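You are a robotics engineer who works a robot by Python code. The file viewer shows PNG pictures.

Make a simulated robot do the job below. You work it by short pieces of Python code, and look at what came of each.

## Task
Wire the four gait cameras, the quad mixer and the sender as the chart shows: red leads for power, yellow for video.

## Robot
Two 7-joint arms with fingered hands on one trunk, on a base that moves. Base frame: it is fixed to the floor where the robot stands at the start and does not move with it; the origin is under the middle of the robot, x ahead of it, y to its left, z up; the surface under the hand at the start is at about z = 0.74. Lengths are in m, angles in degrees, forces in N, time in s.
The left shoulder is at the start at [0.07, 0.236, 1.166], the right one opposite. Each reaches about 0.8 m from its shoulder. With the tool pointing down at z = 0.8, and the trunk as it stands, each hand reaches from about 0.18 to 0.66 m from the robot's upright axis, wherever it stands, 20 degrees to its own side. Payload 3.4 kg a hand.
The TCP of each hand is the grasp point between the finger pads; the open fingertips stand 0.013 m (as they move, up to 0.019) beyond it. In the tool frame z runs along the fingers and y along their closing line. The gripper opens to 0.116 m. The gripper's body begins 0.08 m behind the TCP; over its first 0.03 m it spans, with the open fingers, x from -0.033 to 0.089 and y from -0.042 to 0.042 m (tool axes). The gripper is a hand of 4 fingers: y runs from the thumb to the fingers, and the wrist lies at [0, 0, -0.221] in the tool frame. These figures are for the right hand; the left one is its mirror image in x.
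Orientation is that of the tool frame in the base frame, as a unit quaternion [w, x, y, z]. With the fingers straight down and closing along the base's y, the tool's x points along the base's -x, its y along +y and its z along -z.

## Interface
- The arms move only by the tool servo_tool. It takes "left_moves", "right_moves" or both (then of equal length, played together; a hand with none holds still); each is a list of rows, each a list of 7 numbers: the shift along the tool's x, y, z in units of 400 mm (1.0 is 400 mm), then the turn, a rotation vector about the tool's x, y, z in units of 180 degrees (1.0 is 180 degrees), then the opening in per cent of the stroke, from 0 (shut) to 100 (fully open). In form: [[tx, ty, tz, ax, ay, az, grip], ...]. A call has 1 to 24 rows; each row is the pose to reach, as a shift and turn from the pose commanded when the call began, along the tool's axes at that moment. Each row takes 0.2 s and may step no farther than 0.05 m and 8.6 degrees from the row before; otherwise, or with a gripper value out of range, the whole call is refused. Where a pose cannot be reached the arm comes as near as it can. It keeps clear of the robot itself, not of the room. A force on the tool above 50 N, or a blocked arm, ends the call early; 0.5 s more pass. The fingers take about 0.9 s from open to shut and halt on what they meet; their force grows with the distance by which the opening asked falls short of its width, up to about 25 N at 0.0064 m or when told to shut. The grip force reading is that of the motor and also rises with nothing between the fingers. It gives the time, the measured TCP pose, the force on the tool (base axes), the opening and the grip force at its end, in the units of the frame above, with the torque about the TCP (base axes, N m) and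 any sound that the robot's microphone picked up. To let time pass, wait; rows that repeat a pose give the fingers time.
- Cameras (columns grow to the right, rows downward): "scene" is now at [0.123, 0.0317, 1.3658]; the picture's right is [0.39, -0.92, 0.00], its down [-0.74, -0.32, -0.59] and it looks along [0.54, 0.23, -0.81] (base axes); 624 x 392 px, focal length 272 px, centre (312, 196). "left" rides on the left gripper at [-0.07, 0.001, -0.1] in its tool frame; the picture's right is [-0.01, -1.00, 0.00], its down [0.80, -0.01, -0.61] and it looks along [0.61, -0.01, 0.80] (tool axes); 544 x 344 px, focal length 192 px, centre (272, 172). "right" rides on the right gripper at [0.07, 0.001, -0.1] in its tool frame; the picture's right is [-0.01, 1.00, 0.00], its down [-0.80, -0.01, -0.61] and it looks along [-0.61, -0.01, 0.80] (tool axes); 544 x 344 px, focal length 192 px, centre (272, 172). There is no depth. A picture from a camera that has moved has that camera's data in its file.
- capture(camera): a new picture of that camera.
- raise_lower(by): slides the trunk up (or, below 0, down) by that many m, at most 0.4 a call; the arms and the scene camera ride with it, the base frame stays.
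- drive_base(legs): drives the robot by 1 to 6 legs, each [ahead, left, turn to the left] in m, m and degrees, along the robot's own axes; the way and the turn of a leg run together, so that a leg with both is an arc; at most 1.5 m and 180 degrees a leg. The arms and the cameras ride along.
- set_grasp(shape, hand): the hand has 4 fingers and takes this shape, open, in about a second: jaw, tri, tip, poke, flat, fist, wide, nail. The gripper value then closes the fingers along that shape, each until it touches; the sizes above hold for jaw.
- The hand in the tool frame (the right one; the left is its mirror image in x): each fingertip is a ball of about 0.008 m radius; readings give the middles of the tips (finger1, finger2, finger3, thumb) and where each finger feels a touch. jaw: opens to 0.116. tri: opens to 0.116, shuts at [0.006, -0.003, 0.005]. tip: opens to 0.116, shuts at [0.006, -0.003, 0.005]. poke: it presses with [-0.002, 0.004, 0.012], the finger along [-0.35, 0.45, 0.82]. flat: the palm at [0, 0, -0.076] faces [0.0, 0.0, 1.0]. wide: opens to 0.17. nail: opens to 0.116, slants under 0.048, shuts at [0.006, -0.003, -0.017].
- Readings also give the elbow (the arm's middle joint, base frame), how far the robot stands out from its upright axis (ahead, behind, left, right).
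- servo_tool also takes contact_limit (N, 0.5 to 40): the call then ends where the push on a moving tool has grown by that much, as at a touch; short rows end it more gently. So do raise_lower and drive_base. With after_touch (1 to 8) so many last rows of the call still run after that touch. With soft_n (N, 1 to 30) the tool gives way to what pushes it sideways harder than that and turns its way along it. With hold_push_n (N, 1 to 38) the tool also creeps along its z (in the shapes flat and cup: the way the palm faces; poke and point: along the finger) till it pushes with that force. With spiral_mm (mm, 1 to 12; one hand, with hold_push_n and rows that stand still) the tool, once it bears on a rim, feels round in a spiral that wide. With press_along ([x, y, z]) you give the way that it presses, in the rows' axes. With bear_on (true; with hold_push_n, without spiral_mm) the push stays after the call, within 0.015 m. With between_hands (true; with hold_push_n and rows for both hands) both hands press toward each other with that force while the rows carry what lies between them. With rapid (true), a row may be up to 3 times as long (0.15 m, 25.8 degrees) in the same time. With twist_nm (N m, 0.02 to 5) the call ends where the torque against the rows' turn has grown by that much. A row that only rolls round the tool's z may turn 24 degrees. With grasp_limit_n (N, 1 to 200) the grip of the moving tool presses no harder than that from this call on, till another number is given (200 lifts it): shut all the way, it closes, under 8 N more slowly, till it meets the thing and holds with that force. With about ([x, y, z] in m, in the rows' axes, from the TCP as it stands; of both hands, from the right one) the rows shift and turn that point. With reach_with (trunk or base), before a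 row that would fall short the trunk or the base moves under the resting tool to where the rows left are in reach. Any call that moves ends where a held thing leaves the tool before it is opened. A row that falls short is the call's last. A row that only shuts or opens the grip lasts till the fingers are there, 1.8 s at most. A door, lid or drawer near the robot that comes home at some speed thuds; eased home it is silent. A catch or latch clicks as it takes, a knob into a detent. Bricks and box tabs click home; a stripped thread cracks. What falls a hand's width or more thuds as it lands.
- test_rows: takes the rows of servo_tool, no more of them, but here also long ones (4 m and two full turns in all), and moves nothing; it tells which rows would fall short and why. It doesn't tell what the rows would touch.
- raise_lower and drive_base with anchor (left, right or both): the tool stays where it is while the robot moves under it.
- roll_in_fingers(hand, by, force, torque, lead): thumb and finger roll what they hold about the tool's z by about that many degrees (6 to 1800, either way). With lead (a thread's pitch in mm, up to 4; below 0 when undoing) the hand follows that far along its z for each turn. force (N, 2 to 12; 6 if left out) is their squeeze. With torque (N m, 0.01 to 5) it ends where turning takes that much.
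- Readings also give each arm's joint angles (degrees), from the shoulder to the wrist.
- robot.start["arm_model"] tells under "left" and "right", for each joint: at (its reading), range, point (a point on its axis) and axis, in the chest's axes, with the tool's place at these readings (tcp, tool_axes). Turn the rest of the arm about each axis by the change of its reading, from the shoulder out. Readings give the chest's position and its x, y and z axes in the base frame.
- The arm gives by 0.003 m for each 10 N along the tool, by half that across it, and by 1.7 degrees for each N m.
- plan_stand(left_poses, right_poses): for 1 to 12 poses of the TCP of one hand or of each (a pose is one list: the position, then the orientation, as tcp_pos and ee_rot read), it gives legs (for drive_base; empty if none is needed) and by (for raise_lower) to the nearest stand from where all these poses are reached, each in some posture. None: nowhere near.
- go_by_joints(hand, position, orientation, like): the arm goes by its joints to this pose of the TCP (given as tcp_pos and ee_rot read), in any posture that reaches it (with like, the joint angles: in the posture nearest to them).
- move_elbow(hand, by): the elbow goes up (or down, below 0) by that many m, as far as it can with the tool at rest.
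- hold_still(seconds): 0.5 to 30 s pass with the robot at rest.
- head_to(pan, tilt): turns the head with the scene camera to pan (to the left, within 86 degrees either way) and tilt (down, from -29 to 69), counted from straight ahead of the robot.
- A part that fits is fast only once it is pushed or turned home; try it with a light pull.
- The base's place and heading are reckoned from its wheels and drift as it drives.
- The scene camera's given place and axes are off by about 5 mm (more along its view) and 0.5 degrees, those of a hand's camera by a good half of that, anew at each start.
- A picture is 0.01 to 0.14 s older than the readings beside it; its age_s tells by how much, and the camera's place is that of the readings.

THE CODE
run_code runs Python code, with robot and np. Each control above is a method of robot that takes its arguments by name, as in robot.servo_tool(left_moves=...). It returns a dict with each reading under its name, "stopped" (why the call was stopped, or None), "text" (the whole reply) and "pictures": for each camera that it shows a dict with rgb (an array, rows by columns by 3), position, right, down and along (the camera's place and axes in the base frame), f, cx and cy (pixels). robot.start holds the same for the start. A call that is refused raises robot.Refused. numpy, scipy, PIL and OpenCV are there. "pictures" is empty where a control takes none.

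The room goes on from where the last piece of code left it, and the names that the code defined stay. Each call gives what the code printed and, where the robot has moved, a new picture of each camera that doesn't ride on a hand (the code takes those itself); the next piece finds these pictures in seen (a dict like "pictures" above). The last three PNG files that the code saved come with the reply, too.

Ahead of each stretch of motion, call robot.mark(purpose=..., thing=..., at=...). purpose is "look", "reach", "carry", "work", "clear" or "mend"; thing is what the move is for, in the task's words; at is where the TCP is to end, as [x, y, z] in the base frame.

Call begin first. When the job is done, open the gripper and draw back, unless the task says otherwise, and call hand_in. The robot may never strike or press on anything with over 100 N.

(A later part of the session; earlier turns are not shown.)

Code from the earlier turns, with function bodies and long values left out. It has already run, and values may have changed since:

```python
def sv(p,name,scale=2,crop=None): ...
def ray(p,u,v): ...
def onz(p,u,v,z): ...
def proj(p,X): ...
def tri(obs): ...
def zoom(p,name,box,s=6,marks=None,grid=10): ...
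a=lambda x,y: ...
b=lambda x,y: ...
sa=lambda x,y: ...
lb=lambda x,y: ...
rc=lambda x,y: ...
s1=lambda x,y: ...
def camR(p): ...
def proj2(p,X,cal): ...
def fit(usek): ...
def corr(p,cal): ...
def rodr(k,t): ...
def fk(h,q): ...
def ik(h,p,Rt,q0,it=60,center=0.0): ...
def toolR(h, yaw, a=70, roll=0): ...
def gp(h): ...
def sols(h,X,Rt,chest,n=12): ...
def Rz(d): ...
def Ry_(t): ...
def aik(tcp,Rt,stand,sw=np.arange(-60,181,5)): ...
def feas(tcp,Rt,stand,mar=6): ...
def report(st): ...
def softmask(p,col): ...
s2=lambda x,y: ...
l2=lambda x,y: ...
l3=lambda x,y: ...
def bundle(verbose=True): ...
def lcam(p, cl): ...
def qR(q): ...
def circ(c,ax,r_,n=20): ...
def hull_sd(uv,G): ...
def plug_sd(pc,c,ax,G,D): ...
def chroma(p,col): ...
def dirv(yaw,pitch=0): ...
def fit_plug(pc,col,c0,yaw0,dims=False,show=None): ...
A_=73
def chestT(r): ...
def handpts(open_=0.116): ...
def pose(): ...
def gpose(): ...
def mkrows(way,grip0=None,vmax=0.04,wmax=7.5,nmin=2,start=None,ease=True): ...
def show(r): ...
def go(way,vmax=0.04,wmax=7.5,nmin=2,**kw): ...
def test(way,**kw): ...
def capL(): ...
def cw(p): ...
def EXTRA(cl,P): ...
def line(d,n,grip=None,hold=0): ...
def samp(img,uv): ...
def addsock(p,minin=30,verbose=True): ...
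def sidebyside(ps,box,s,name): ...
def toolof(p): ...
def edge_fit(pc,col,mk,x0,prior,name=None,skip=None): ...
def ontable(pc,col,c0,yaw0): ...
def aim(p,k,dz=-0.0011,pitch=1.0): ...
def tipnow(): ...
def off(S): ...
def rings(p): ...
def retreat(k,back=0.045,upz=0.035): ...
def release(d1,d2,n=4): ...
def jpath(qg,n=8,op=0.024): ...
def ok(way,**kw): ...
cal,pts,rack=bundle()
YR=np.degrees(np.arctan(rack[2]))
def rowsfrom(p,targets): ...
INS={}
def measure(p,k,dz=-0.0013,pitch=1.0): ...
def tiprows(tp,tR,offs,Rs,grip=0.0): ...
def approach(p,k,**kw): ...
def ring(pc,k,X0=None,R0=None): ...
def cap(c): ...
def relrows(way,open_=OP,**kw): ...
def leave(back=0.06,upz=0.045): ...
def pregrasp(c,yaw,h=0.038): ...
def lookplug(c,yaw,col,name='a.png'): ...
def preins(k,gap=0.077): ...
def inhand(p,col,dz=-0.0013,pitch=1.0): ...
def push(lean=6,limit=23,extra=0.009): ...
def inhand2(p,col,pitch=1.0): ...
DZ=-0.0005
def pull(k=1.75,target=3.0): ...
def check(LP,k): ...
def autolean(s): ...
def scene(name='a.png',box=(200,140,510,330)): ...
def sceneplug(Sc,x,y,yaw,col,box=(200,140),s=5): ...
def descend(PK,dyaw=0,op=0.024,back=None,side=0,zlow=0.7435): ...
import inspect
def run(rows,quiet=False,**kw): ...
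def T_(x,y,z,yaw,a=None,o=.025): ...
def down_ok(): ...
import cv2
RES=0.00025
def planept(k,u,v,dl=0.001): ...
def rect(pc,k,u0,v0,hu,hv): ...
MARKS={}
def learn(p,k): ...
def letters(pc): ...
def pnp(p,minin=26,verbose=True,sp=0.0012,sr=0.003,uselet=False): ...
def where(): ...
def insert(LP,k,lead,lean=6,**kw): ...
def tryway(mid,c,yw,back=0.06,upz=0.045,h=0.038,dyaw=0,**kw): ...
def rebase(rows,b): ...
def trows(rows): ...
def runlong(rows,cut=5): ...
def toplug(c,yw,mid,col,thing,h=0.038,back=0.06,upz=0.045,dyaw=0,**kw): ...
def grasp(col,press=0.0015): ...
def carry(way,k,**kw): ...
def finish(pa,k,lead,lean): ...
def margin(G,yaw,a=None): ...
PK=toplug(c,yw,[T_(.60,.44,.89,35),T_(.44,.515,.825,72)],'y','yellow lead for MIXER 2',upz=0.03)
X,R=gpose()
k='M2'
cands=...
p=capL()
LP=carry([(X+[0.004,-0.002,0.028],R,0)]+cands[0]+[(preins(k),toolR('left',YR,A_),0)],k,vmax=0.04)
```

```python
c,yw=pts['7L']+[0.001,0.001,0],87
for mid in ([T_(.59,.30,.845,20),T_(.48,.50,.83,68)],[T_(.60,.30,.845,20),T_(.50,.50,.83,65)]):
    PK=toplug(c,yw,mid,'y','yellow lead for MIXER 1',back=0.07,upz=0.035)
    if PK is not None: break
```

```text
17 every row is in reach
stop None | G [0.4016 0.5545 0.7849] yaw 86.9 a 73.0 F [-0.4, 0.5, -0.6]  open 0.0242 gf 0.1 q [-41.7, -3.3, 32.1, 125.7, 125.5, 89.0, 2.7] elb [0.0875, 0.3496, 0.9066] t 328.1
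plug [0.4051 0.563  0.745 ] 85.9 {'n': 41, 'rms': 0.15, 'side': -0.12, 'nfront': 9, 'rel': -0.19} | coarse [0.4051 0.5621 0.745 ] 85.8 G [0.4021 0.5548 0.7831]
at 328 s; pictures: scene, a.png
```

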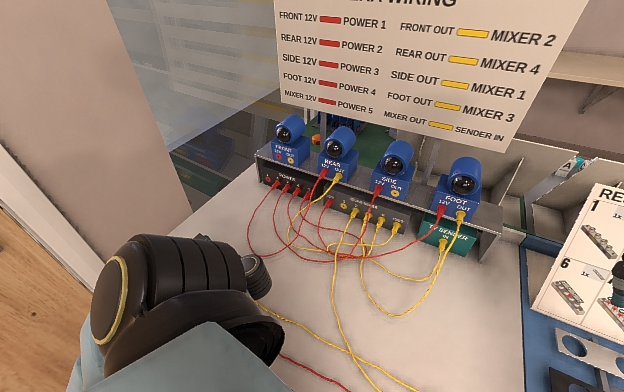

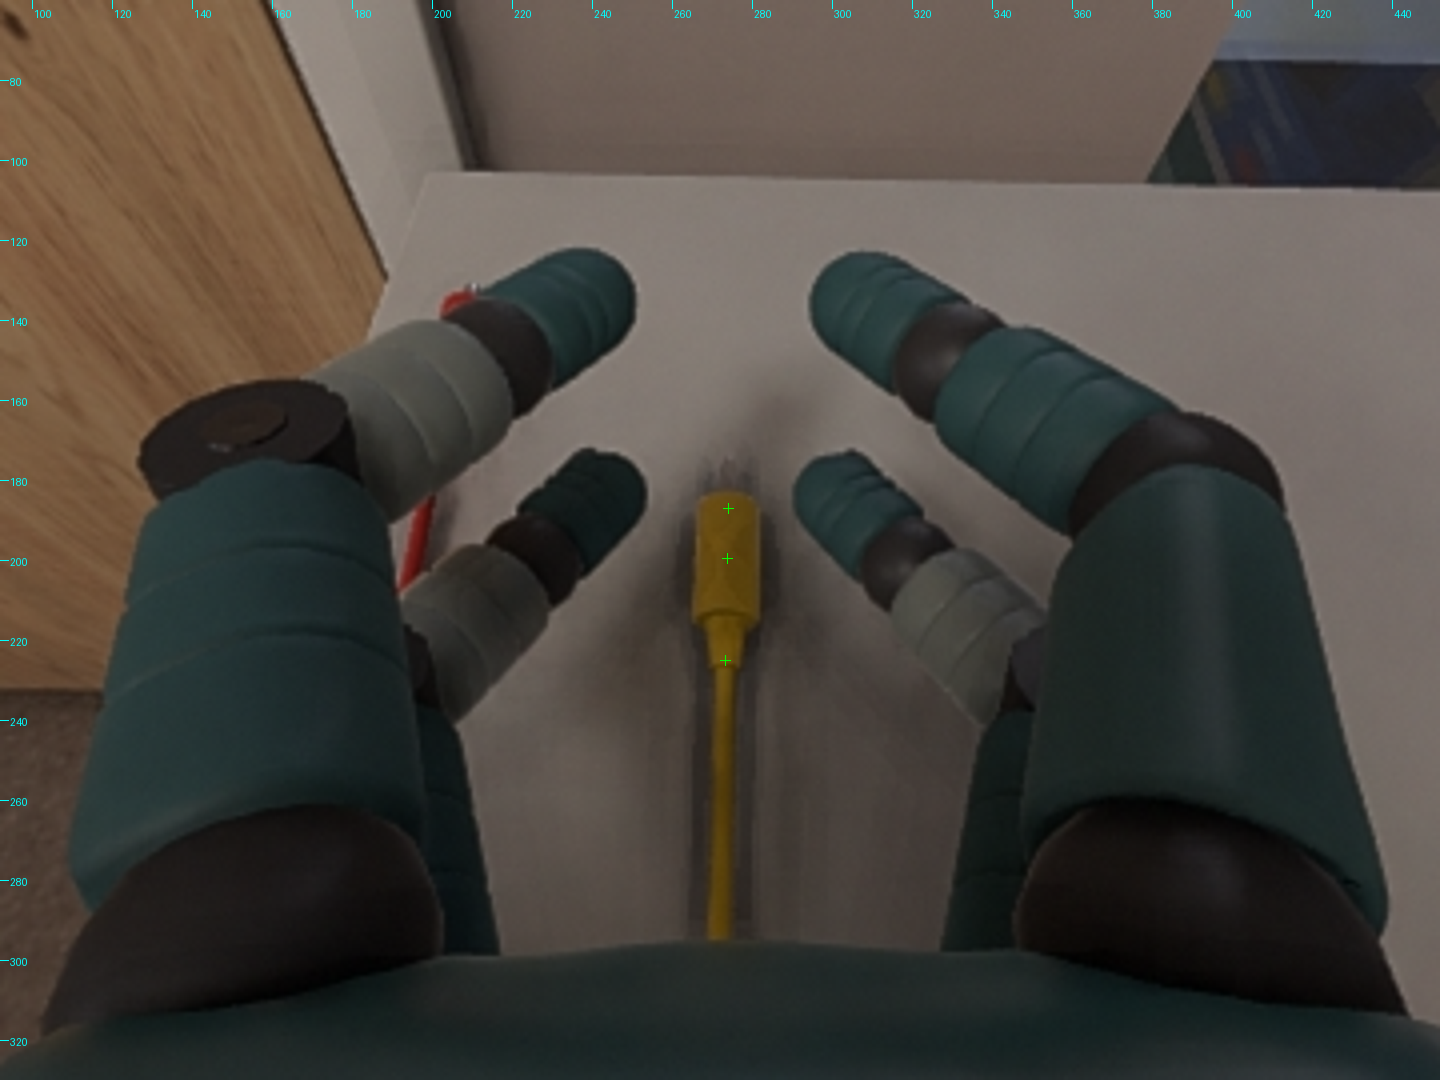

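```python
r=descend(PK)
if down_ok() and grasp('y'):
    X,R=gpose(); k='M1'
    for mid in ([T_(.50,.47,.825,55,o=0),T_(.58,.30,.828,16,o=0),T_(.645,.276,.787,1,o=0)],[T_(.52,.47,.825,55,o=0),T_(.595,.30,.828,16,o=0),T_(.65,.276,.787,1,o=0)]):
        way=[(X+[0.004,-0.002,0.028],R,0)]+mid+[(preins(k),toolR('left',YR,A_),0)]
        LP=carry(way,k,vmax=0.04)
        if LP is not None: check(LP,k); break
else: zoom(capL(),'a.png',(92,60,452,330),3)
```

```text
stop stopped in row 10 (left hand): the force on the tool changed by as much as was asked; the commanded pose now lies on the row's line, as far along as the tool got | G [0.404  0.5528 0.7463] yaw 85.8 a 72.8 F [-0.3, -0.1, 0.6]  open 0.0236 gf 0.1 q [-41.0, -2.6, 29.8, 118.6, 124.1, 85.9, 7.8] elb [0.0884, 0.3505, 0.9045] t 331.2
    stopped in row 10 (left hand) the force on the tool changed by as much as was asked; the commanded pose now lies on the row's line, as far along as the tool got
stop None | G [0.4045 0.5524 0.7459] yaw 85.4 a 73.1 F [2.7, -0.2, 4.4]  open 0.0002 gf 24.7 q [-40.9, -2.6, 29.8, 118.3, 123.9, 85.7, 8.1] elb [0.0884, 0.3505, 0.9045] t 332.7
    left_touch [None, [0.0194, 0.0046, 0.0051], [0.0205, -0.0108, 0.0071], None]
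   tips [[-0.019, 0.0073, 0.0037], [0.0194, 0.0103, 0.0042], [0.0185, -0.0141, 0.0056], [-0.0184, -0.0039, 0.0037]]
   inhand [ 9.2945 -2.1165  1.3174] {'n': 29, 'rms': 0.19, 'side': -0.03, 'nfront': 9, 'rel': -0.26} [ 8.02 -2.09  1.52  0.96 -0.05]
15 every row is in reach
stop None | G [0.684  0.2833 0.7696] yaw -2.6 a 73.1 F [0.0, 0.1, -0.3]  open 0.0002 gf 25.3 q [-33.8, 34.1, 9.8, 113.0, 140.6, 32.9, -8.8] elb [0.2216, 0.4514, 0.9296] t 336.2
    left_touch [None, [0.0189, 0.0053, 0.0046], [0.0188, -0.0094, 0.0053], None]
s at grasp 9.29 now 9.23 size fit [ 6.65 -2.    2.02  2.49  0.01]
pnp ['M1'] dpos [-0.0577  0.5053 -0.1221] drot [0.0206 0.0087 0.0258] rms sig 0.03
inhand s,y,yaw [ 9.2338 -2.1157  1.5848] {'n': 28, 'rms': 0.23, 'side': -0.19, 'nfront': 9, 'rel': -0.22} own [-0. -0.  0.] | tip->socket [42.2925 -1.6972  0.6282] plug yaw -0.9 pitch 1.0
at 336 s; pictures: scene, a.png, b.png
```

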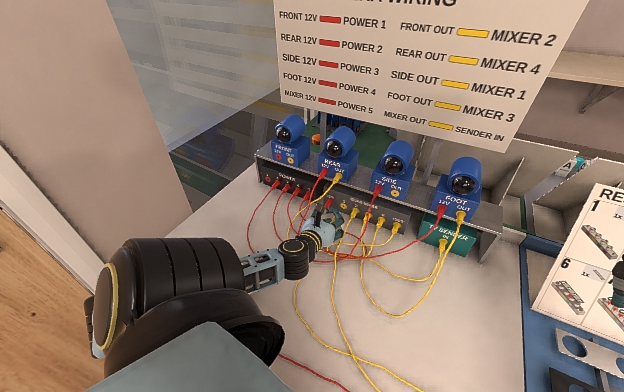

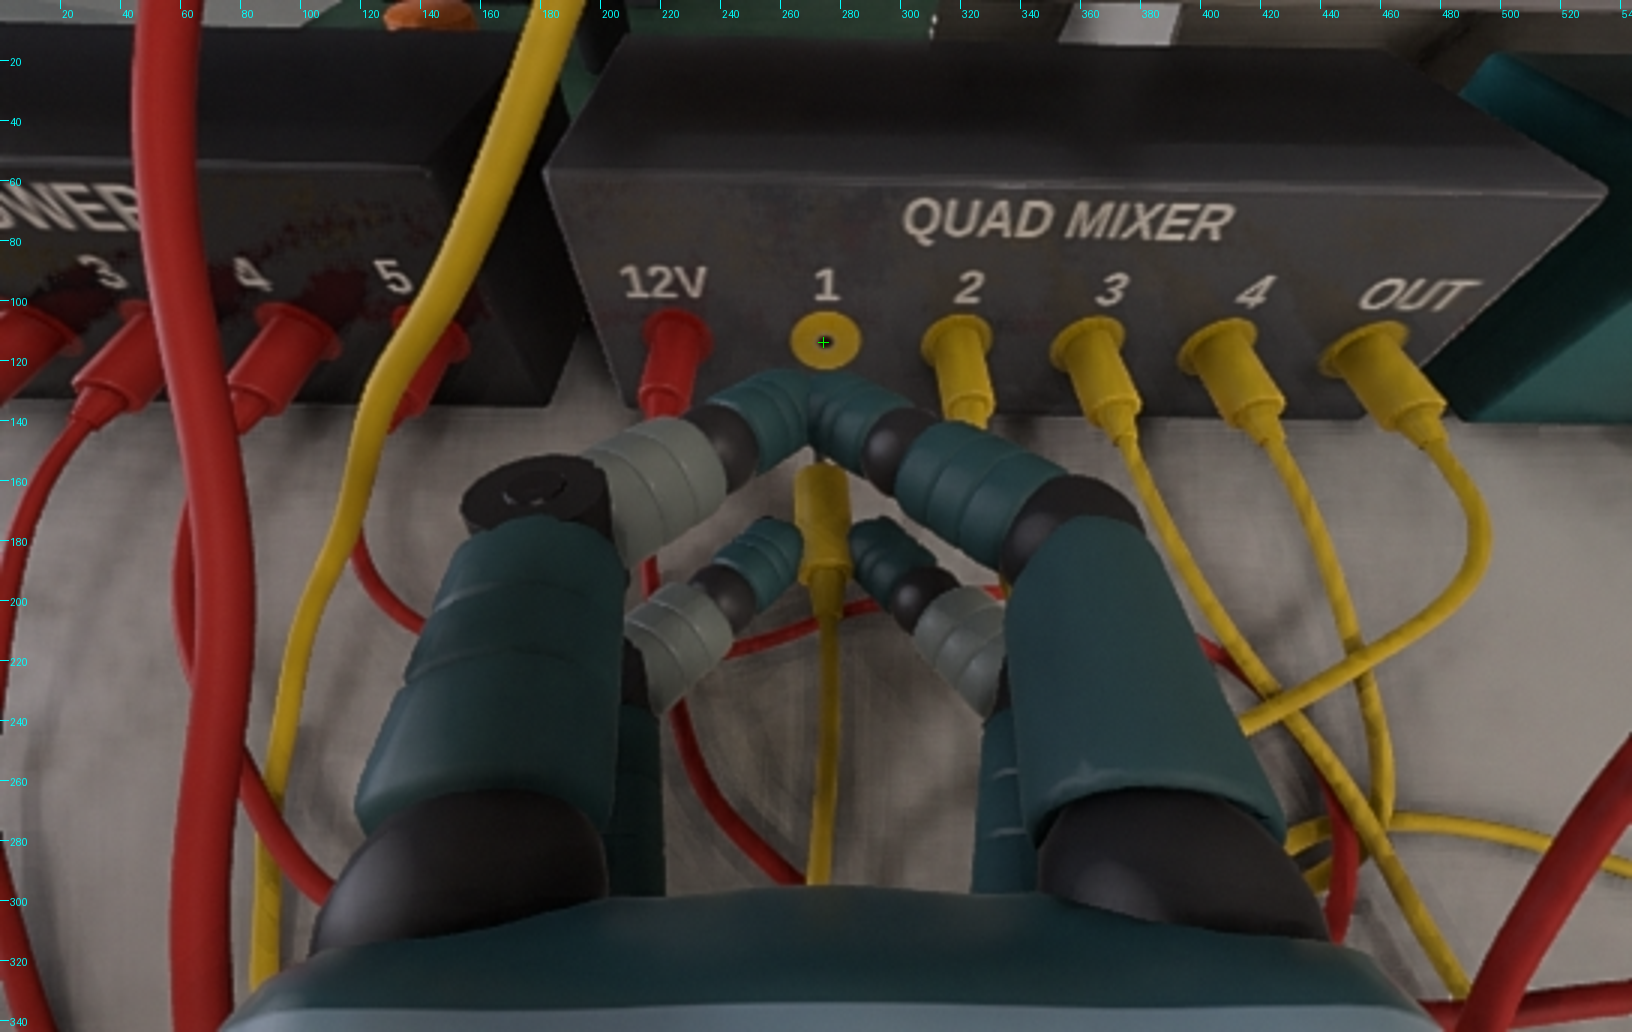

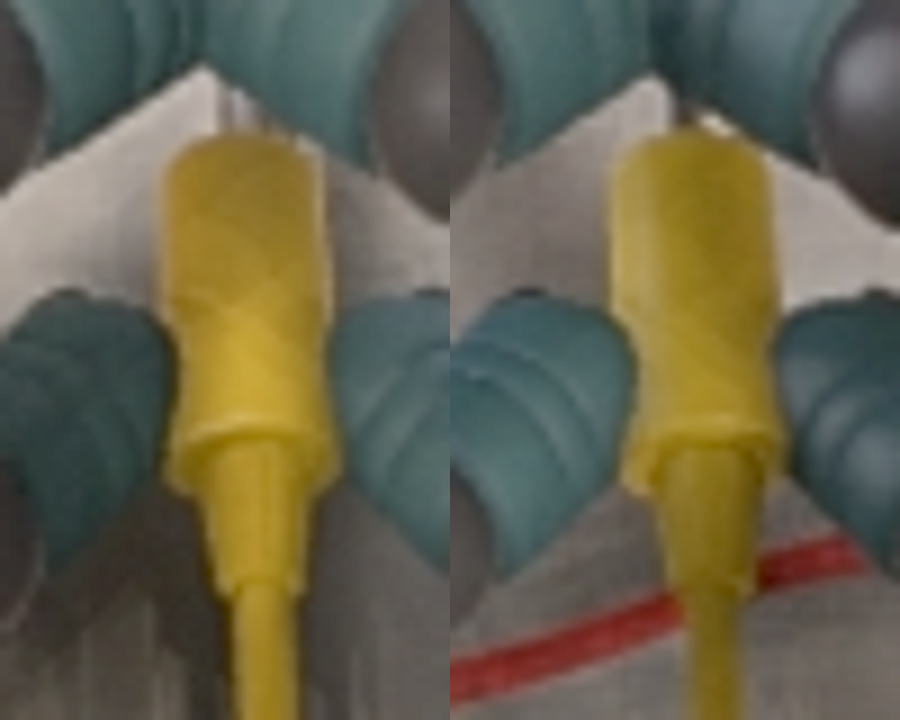

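```python
src=inspect.getsource(letters).replace("if not MARKS or MARKS['k']!=INS.get('k'): return ob","if not MARKS: return ob"); exec(src)
pnp.__defaults__=(26,True,0.0012,0.003,True)
pnp(LP,27)
pa=approach(LP,k,dz=DZ)
if np.abs(INS['e'][1:]).max()<0.002: print(finish(pa,k,'7L',autolean(0.0092)))
else: zoom(pa,'b.png',(0,0,544,344),3)
Sc=scene(name='a.png',box=(200,140,510,392))
```

```text
pnp ['M1', '8 letters'] dpos [-0.0968  0.7131  0.0045] drot [-0.0601  0.0283  0.1027] rms sig 0.58
pnp ['M1', '8 letters'] dpos [-0.0968  0.7131  0.0045] drot [-0.0601  0.0283  0.1027] rms sig 0.58
inhand s,y,yaw [ 9.2338 -2.1157  1.5848] {'n': 28, 'rms': 0.23, 'side': -0.19, 'nfront': 9, 'rel': -0.22} own [0.01 0.24 0.04] | tip->socket [42.371  -1.6396  0.5609] plug yaw -0.8 pitch 1.0
stop None | G [0.7242 0.2814 0.7701] yaw -4.7 a 72.9 F [-0.4, 0.7, 0.2]  open 0.0002 gf 24.8 q [-26.8, 39.3, 7.4, 105.7, 145.5, 30.1, -9.4] elb [0.2603, 0.4491, 0.9333] t 337.3
    left_touch [None, [0.0197, 0.0045, 0.0052], [0.0192, -0.0086, 0.0049], None]
pnp ['7 letters'] dpos [-0.1316  1.3111 -0.2609] drot [-0.0308  0.0124  0.0503] rms sig 0.18
   tip->socket [2.5029 0.0827 0.8213]
stop None | G [0.7363 0.2815 0.7712] yaw -5.2 a 74.1 F [-17.7, 1.4, 1.6] [-16.14, 1.87, 1.93] open 0.0004 gf 24.9 q [-22.9, 39.3, 6.2, 101.6, 144.4, 28.0, -8.8] elb [0.2726, 0.4454, 0.9252] t 339.5
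    left_touch [None, [0.0187, 0.004, 0.0046], [0.0191, -0.0091, 0.0048], None]
    heard snap
   moment [0.04, 0.36, 0.0]
pnp ['3 letters'] dpos [-0.33    1.4311  0.3259] drot [-0.058   0.0018  0.0508] rms sig 0.20
   tip->socket [-12.4075  -0.1623  -1.1273]
stop None | G [0.7364 0.2807 0.771 ] yaw -5.1 a 74.6 F [3.5, 0.0, 1.9] [3.15, 0.66, 3.28] open 0.0003 gf 24.8 q [-24.1, 37.9, 7.3, 102.6, 142.2, 27.5, -8.1] elb [0.2651, 0.4453, 0.9218] t 340.4
    left_touch [None, [0.0191, 0.0051, 0.0047], [0.0188, -0.009, 0.0058], None]
PULL 3.495066910768112
pnp ['3 letters'] dpos [-0.589   1.0191 -0.3353] drot [0.019  0.0326 0.0029] rms sig 0.08
   tip->socket [-10.9087  -0.1633  -1.374 ]
True
at 340 s; pictures: scene, b.png, a.png
```

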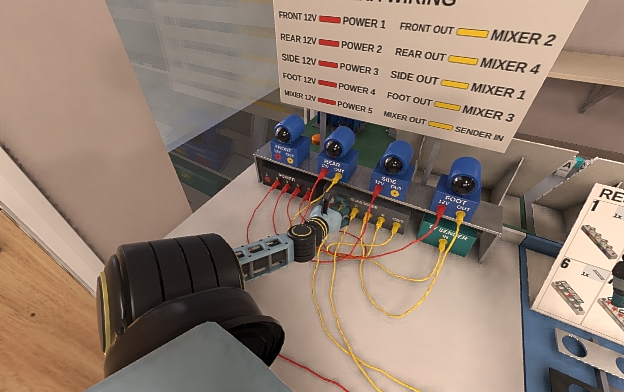

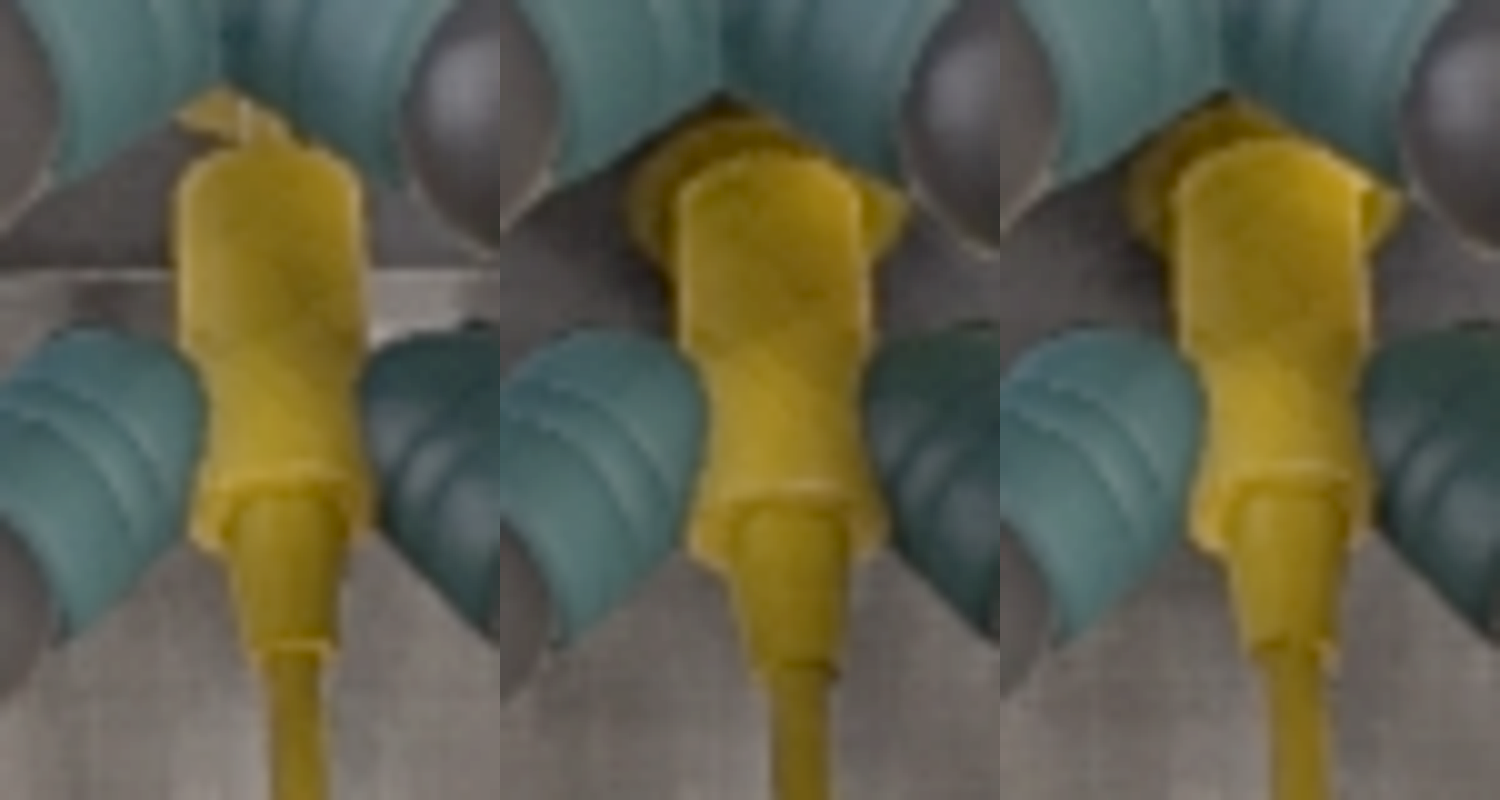

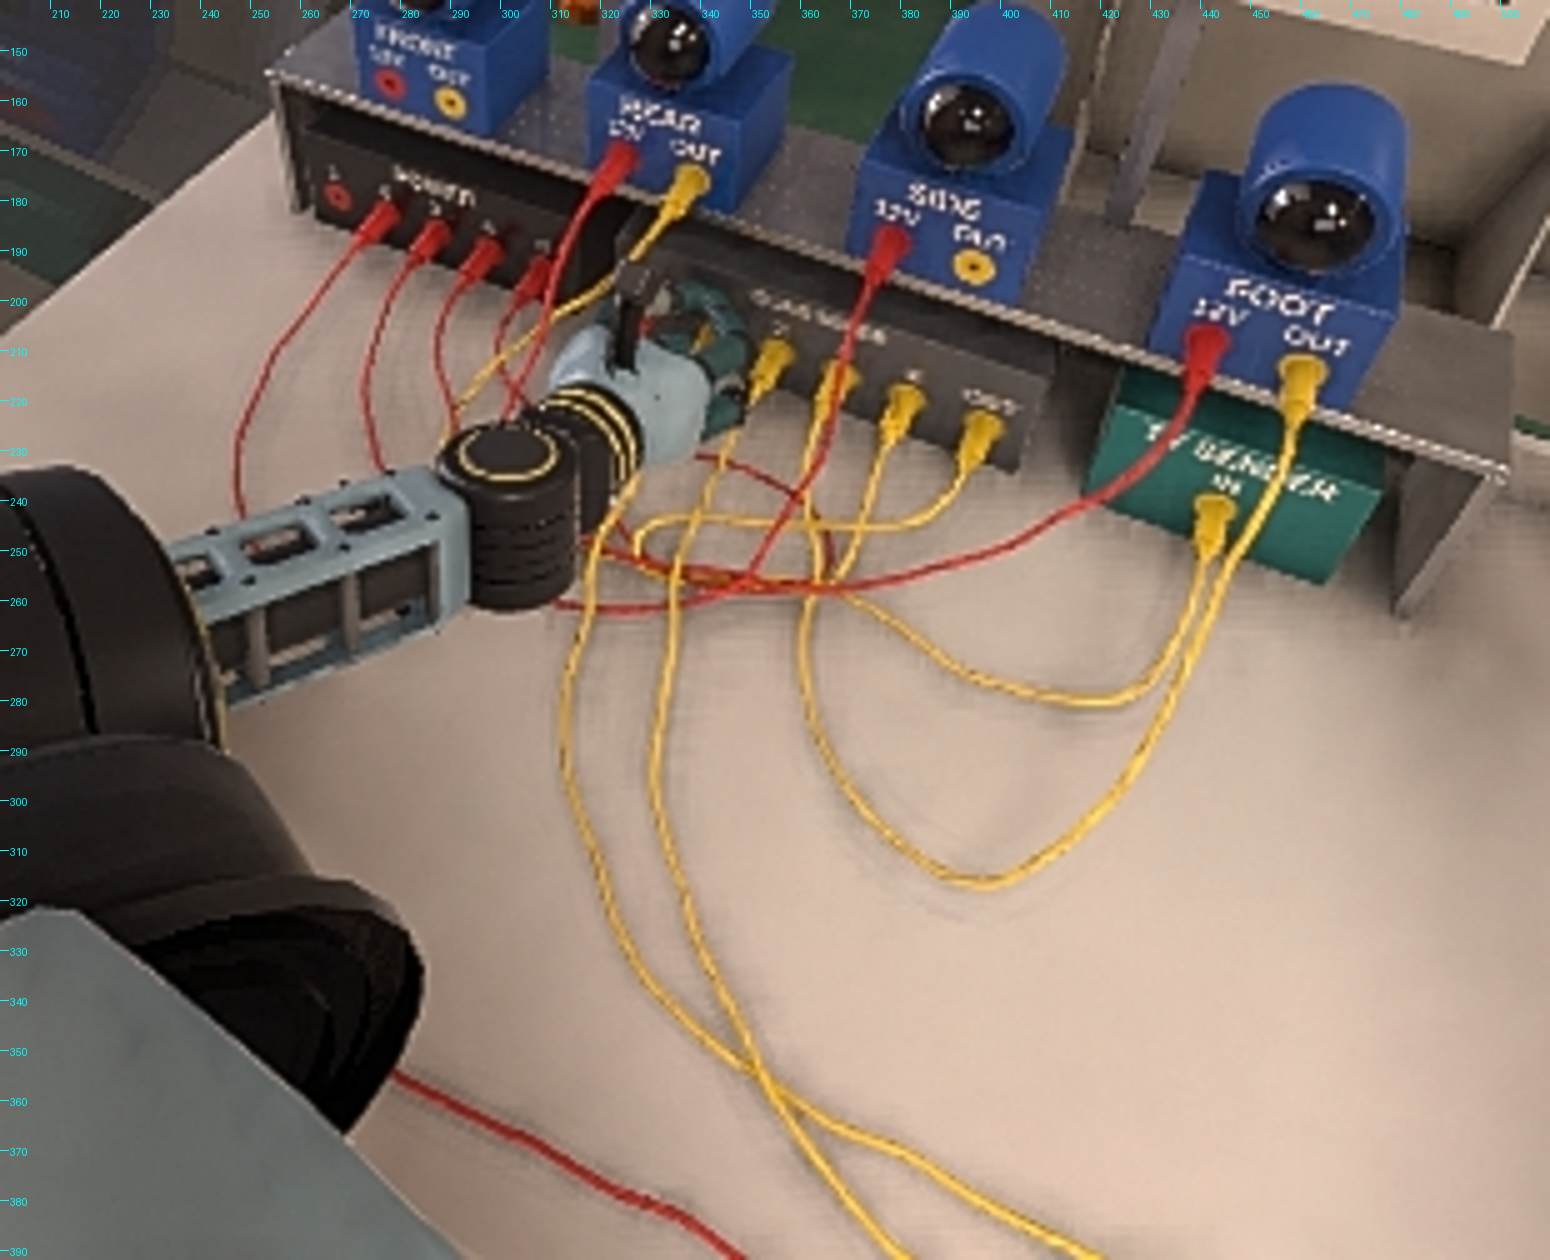

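```python
c,yw=pts['7R']+[0.0,-0.001,0],-93
for mid in ([T_(.60,.21,.86,-15),T_(.50,.04,.85,-62),T_(.40,-.035,.812,-97)],[T_(.61,.19,.86,-15),T_(.52,.02,.845,-62),T_(.41,-.04,.81,-97)]):
    PK=toplug(c,yw,mid,'y','yellow lead for SIDE OUT',back=0.075,upz=0.035,dyaw=-10,vmax=0.044,wmax=8)
    if PK is not None: break
```

```text
20 every row is in reach
stop None | G [ 0.3715 -0.0457  0.7834] yaw -102.8 a 72.8 F [0.5, -0.6, -0.4]  open 0.0243 gf 0.1 q [10.4, 61.5, -57.4, 120.2, 131.1, -15.4, -5.9] elb [0.3796, 0.4412, 0.9835] t 344.9
plug [ 0.3747 -0.0579  0.745 ] -96.0 {'n': 41, 'rms': 0.11, 'side': 0.03, 'nfront': 9, 'rel': -0.14} | coarse [ 0.375  -0.0572  0.745 ] -95.5 G [ 0.3717 -0.0449  0.7814]
at 345 s; pictures: scene, a.png
```

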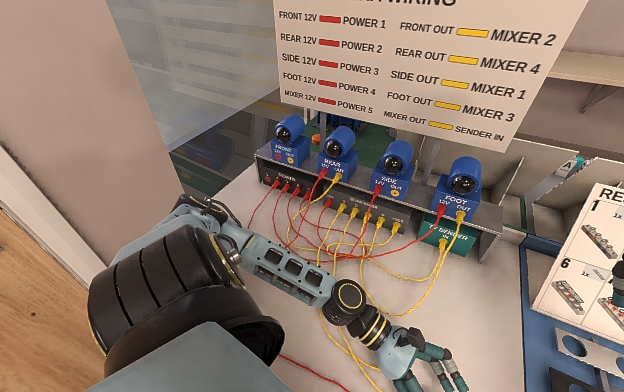

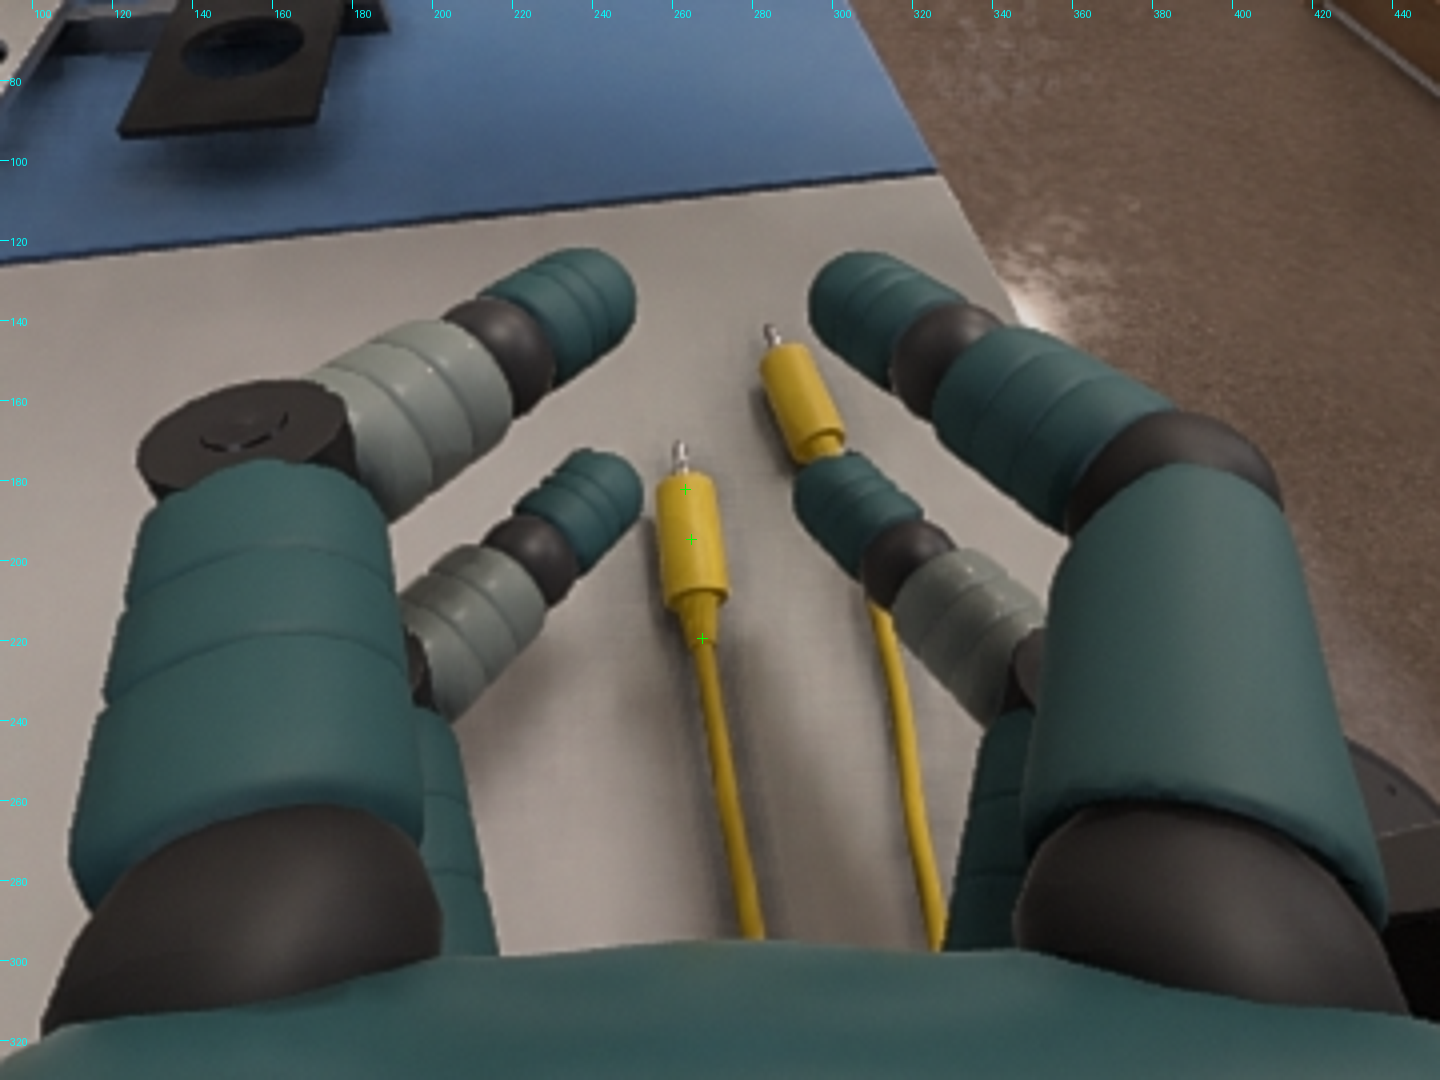

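```python
r=descend(PK,dyaw=-7,op=0.0225)
if down_ok() and grasp('y'):
    X,R=gpose(); k='SIDEOUT'
    for mid in ([T_(.47,-.035,.82,-70,o=0),T_(.59,.055,.875,-27,o=0),T_(.658,.132,.886,-6,o=0)],[T_(.49,-.045,.82,-70,o=0),T_(.61,.05,.875,-27,o=0),T_(.662,.132,.886,-6,o=0)]):
        way=[(X+[0.006,0.002,0.028],R,0)]+mid+[(preins(k),toolR('left',YR,A_),0)]
        LP=carry(way,k,vmax=0.04)
        if LP is not None: check(LP,k); break
else: zoom(capL(),'a.png',(92,60,452,330),3)
```

```text
stop stopped in row 10 (left hand): the force on the tool changed by as much as was asked; the commanded pose now lies on the row's line, as far along as the tool got | G [ 0.3765 -0.0501  0.7469] yaw -103.1 a 72.9 F [0.6, -0.3, 0.5]  open 0.0223 gf 0.1 q [6.7, 55.2, -54.5, 112.1, 131.8, -19.8, -11.4] elb [0.3666, 0.4307, 0.9575] t 348.1
    stopped in row 10 (left hand) the force on the tool changed by as much as was asked; the commanded pose now lies on the row's line, as far along as the tool got
stop None | G [ 0.3769 -0.0503  0.7466] yaw -102.8 a 73.1 F [0.4, -0.2, 4.9]  open 0.0 gf 25.0 q [6.4, 54.9, -54.1, 111.8, 131.9, -20.0, -11.8] elb [0.3638, 0.428, 0.956] t 349.7
    left_touch [None, [0.0208, 0.0091, 0.007], [0.0196, -0.0073, 0.004], None]
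   tips [[-0.0185, 0.0068, 0.0043], [0.0186, 0.0122, 0.0056], [0.0189, -0.0111, 0.0043], [-0.0192, -0.0034, 0.0046]]
   inhand [8.0918 0.5628 1.2609] {'n': 28, 'rms': 0.28, 'side': -0.06, 'nfront': 9, 'rel': -0.45} [ 6.08  0.55  1.7   1.87 -0.13]
16 every row is in reach
stop None | G [0.6761 0.1436 0.8782] yaw -3.4 a 73.1 F [0.6, 0.4, -0.3]  open 0.0 gf 25.1 q [13.9, 66.8, -43.0, 127.7, 161.0, 76.9, 2.7] elb [0.398, 0.4509, 1.0103] t 353.5
    left_touch [None, [0.0192, 0.0073, 0.005], [0.0178, -0.0058, 0.0048], None]
s at grasp 8.09 now 8.41 size fit [6.94 0.58 0.3  1.22 0.08]
pnp ['SIDEOUT', '0 letters'] dpos [-0.0603  0.0291 -0.0808] drot [0.0014 0.0066 0.0013] rms sig 0.01
inhand s,y,yaw [8.4116 0.5452 0.2607] {'n': 28, 'rms': 0.16, 'side': -0.2, 'nfront': 9, 'rel': 0.08} own [-0. -0.  0.] | tip->socket [41.7128  0.424   1.954 ] plug yaw -3.1 pitch 1.1
at 353 s; pictures: scene, a.png, b.png
```

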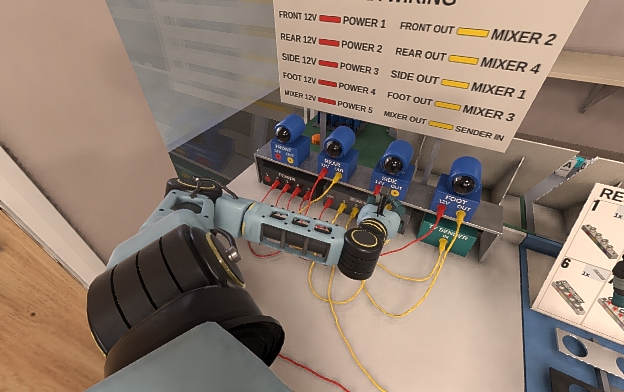

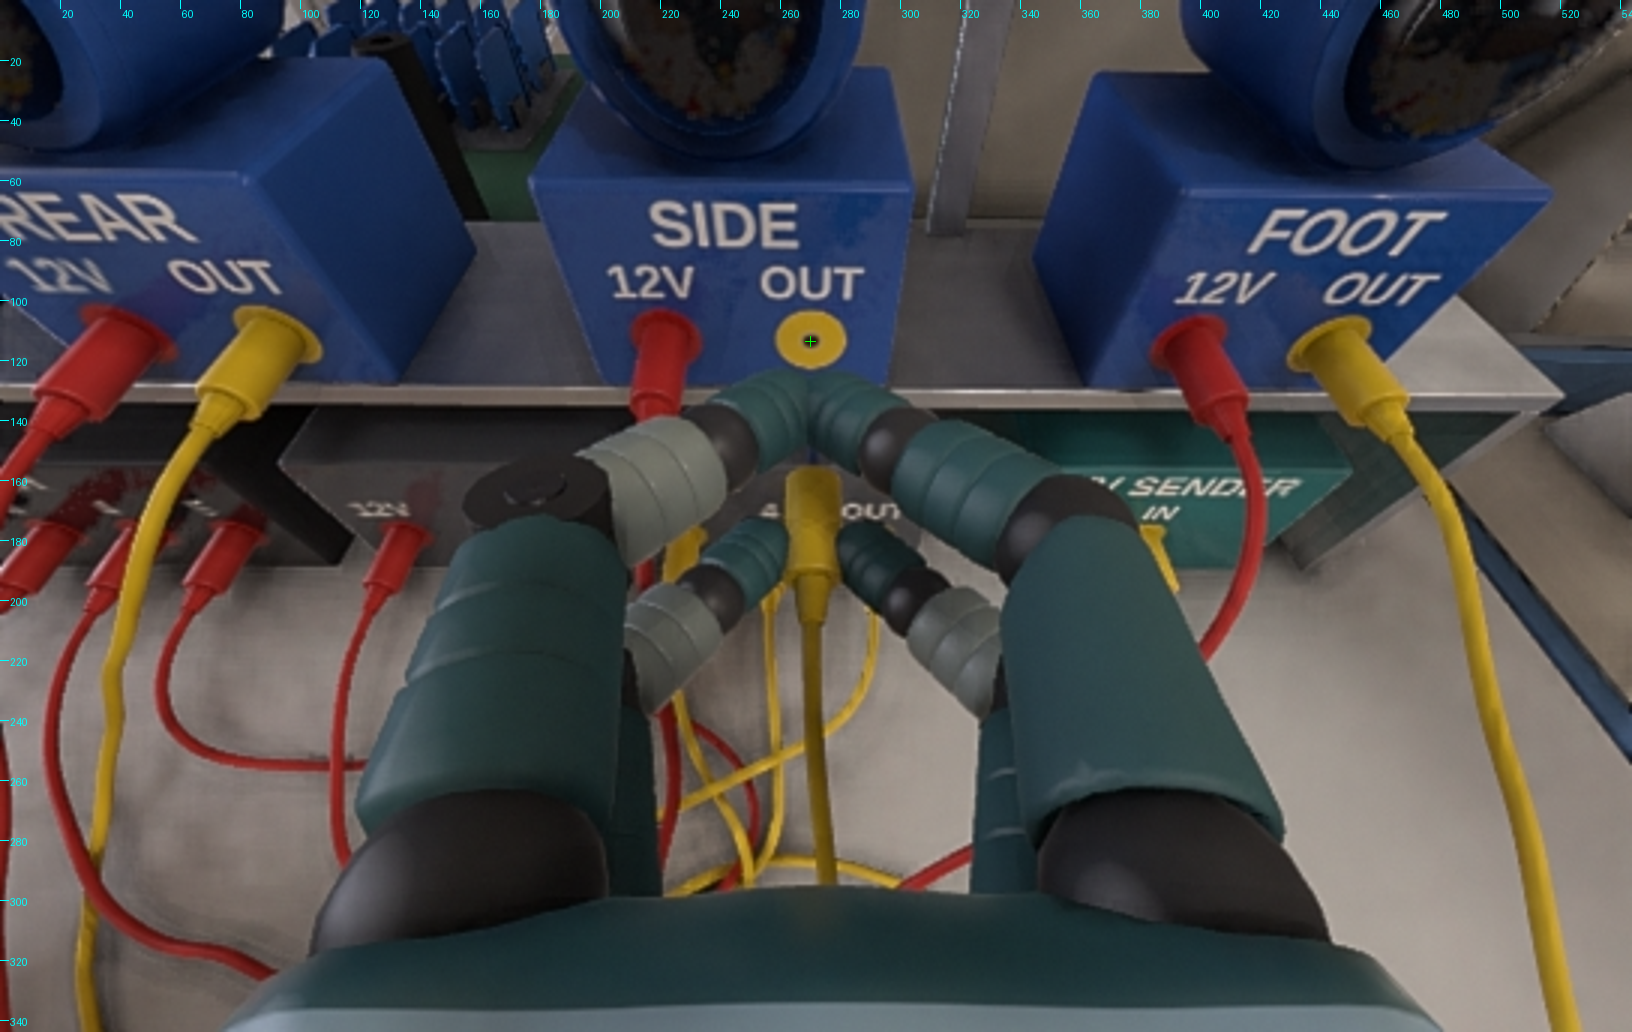

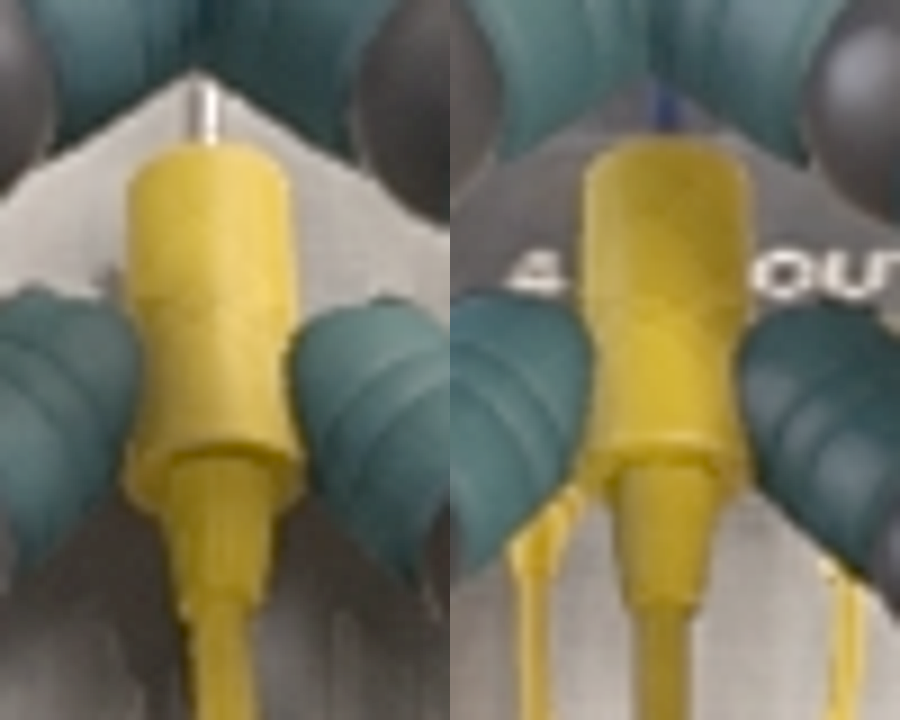

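```python
def match(pc,k,u,v,t,m=20,thr=0.85):
    im,ok_=rect(pc,k,u,v,t.shape[1]//2+m,t.shape[0]//2+m)
    if not ok_: return None
    C=cv2.matchTemplate(im,t,cv2.TM_CCOEFF_NORMED); j,i=np.unravel_index(C.argmax(),C.shape)
    if C[j,i]<thr or min(i,j)==0 or max(i,j)==2*m: return None
    di=0.5*(C[j,i-1]-C[j,i+1])/(C[j,i-1]-2*C[j,i]+C[j,i+1]); dj=0.5*(C[j-1,i]-C[j+1,i])/(C[j-1,i]-2*C[j,i]+C[j+1,i])
    return (planept(k,np.array(u),np.array(v)),proj(pc,planept(k,np.array(u-(i+di-m)*RES),np.array(v-(j+dj-m)*RES))),0.25)
tp,tR,d=pnp(LP,27,uselet=False)
TPL={'OUT':rect(d,'SIDEOUT',0,0.018,66,26)[0],'12':rect(d,'SIDE12',0,0.018,60,26)[0]}
_letters=letters
def letters(pc):
    ob=_letters(pc)
    for cam_ in ('FRONT','REAR','SIDE','FOOT'):
        for s_ in ('OUT','12'):
            if (pts[cam_+s_]-pc['position'])@pc['along']<0.03: continue
            o=match(pc,cam_+s_,0,0.018,TPL[s_])
            if o is not None: ob.append(o)
    return ob
MARKS.clear()
for it in range(3):
    tp,tR,d=pnp(LP,27)
    TPL={'OUT':rect(d,'SIDEOUT',0,0.018,66,26)[0],'12':rect(d,'SIDE12',0,0.018,60,26)[0]}
measure(LP,k,dz=DZ)
```

```text
pnp ['SIDEOUT'] dpos [-0.0603  0.0291 -0.0808] drot [0.0014 0.0066 0.0013] rms sig 0.01
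pnp ['SIDEOUT', '5 letters'] dpos [ 0.0165 -0.1444 -0.1187] drot [0.014  0.0099 0.0699] rms sig 0.29
pnp ['SIDEOUT', '5 letters'] dpos [ 0.0121 -0.1577 -0.1281] drot [0.02   0.008  0.0745] rms sig 0.32
pnp ['SIDEOUT', '5 letters'] dpos [ 0.0132 -0.1597 -0.134 ] drot [0.0209 0.0073 0.076 ] rms sig 0.33
pnp ['SIDEOUT', '5 letters'] dpos [ 0.0134 -0.1609 -0.1374] drot [0.0213 0.0069 0.0766] rms sig 0.33
inhand s,y,yaw [8.4116 0.5452 0.2607] {'n': 28, 'rms': 0.16, 'side': -0.2, 'nfront': 9, 'rel': 0.08} own [0.   0.05 0.  ] | tip->socket [41.6301  0.4792  2.0157] plug yaw -3.0 pitch 1.1
at 353 s; pictures: none, as the robot has not moved
```

```python
print(insert(LP,k,'7R',lean=autolean(0.0083),dz=DZ))
Sc=scene(name='a.png',box=(200,140,510,392))
```

```text
marks [(36, 33), (28, 33), (20, 33), (8, 33), (-120, 33), (-132, 33), (-145, 33), (-156, 33), (158, 18), (151, 18), (45, 18), (9, 18), (-1, 18), (-10, 18), (-112, 18), (-124, 18), (-151, 19), (-159, 18), (52, 18), (36, 18)]
pnp ['SIDEOUT', '25 letters'] dpos [ 0.0138 -0.1671 -0.1352] drot [0.0237 0.007  0.0778] rms sig 0.16
inhand s,y,yaw [8.4116 0.5452 0.2607] {'n': 28, 'rms': 0.16, 'side': -0.2, 'nfront': 9, 'rel': 0.08} own [0.   0.05 0.  ] | tip->socket [41.6298  0.48    2.0158] plug yaw -3.0 pitch 1.1
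stop None | G [0.714  0.1422 0.8783] yaw -3.4 a 73.1 F [0.5, 0.9, -0.4]  open 0.0 gf 24.8 q [17.5, 64.6, -41.6, 120.7, 163.8, 71.5, -0.1] elb [0.4023, 0.4385, 1.0068] t 354.6
    left_touch [None, [0.0191, 0.0069, 0.0054], [0.0178, -0.0057, 0.004], None]
pnp ['21 letters'] dpos [ 0.1776 -0.1103 -0.4532] drot [-0.0008  0.0634  0.0207] rms sig 0.43
   tip->socket [ 3.8267 -0.4336  0.0853]
stop None | G [0.7321 0.1413 0.8793] yaw -3.1 a 74.6 F [-15.6, 3.5, 0.4] [-15.26, 2.6, -0.15] open 0.0 gf 24.6 q [15.8, 60.1, -37.6, 115.8, 161.2, 67.9, -3.1] elb [0.3984, 0.4306, 0.9911] t 356.8
    left_touch [None, [0.0193, 0.0079, 0.005], [0.0187, -0.0054, 0.0046], None]
    heard snap
   moment [0.05, 0.3, 0.04]
pnp ['12 letters'] dpos [-0.2016  0.1531  0.3731] drot [0.0012 0.021  0.1267] rms sig 0.42
   tip->socket [-14.0131   0.1473  -0.9212]
stop None | G [0.73   0.1422 0.8785] yaw -3.1 a 75.2 F [3.2, 1.4, 0.9] [2.29, 1.15, 1.92] open 0.0 gf 25.2 q [14.8, 60.6, -37.5, 116.9, 159.7, 68.6, -2.1] elb [0.3997, 0.4333, 0.9914] t 357.7
    left_touch [None, [0.0185, 0.0081, 0.0049], [0.0193, -0.0067, 0.0037], None]
PULL 3.1211851961137973
pnp ['14 letters'] dpos [ 0.6733 -1.1114 -0.185 ] drot [ 0.0497 -0.0331  0.0902] rms sig 0.46
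   tip->socket [-12.4952   0.0334  -0.5688]
True
at 358 s; pictures: scene, b.png, a.png
```

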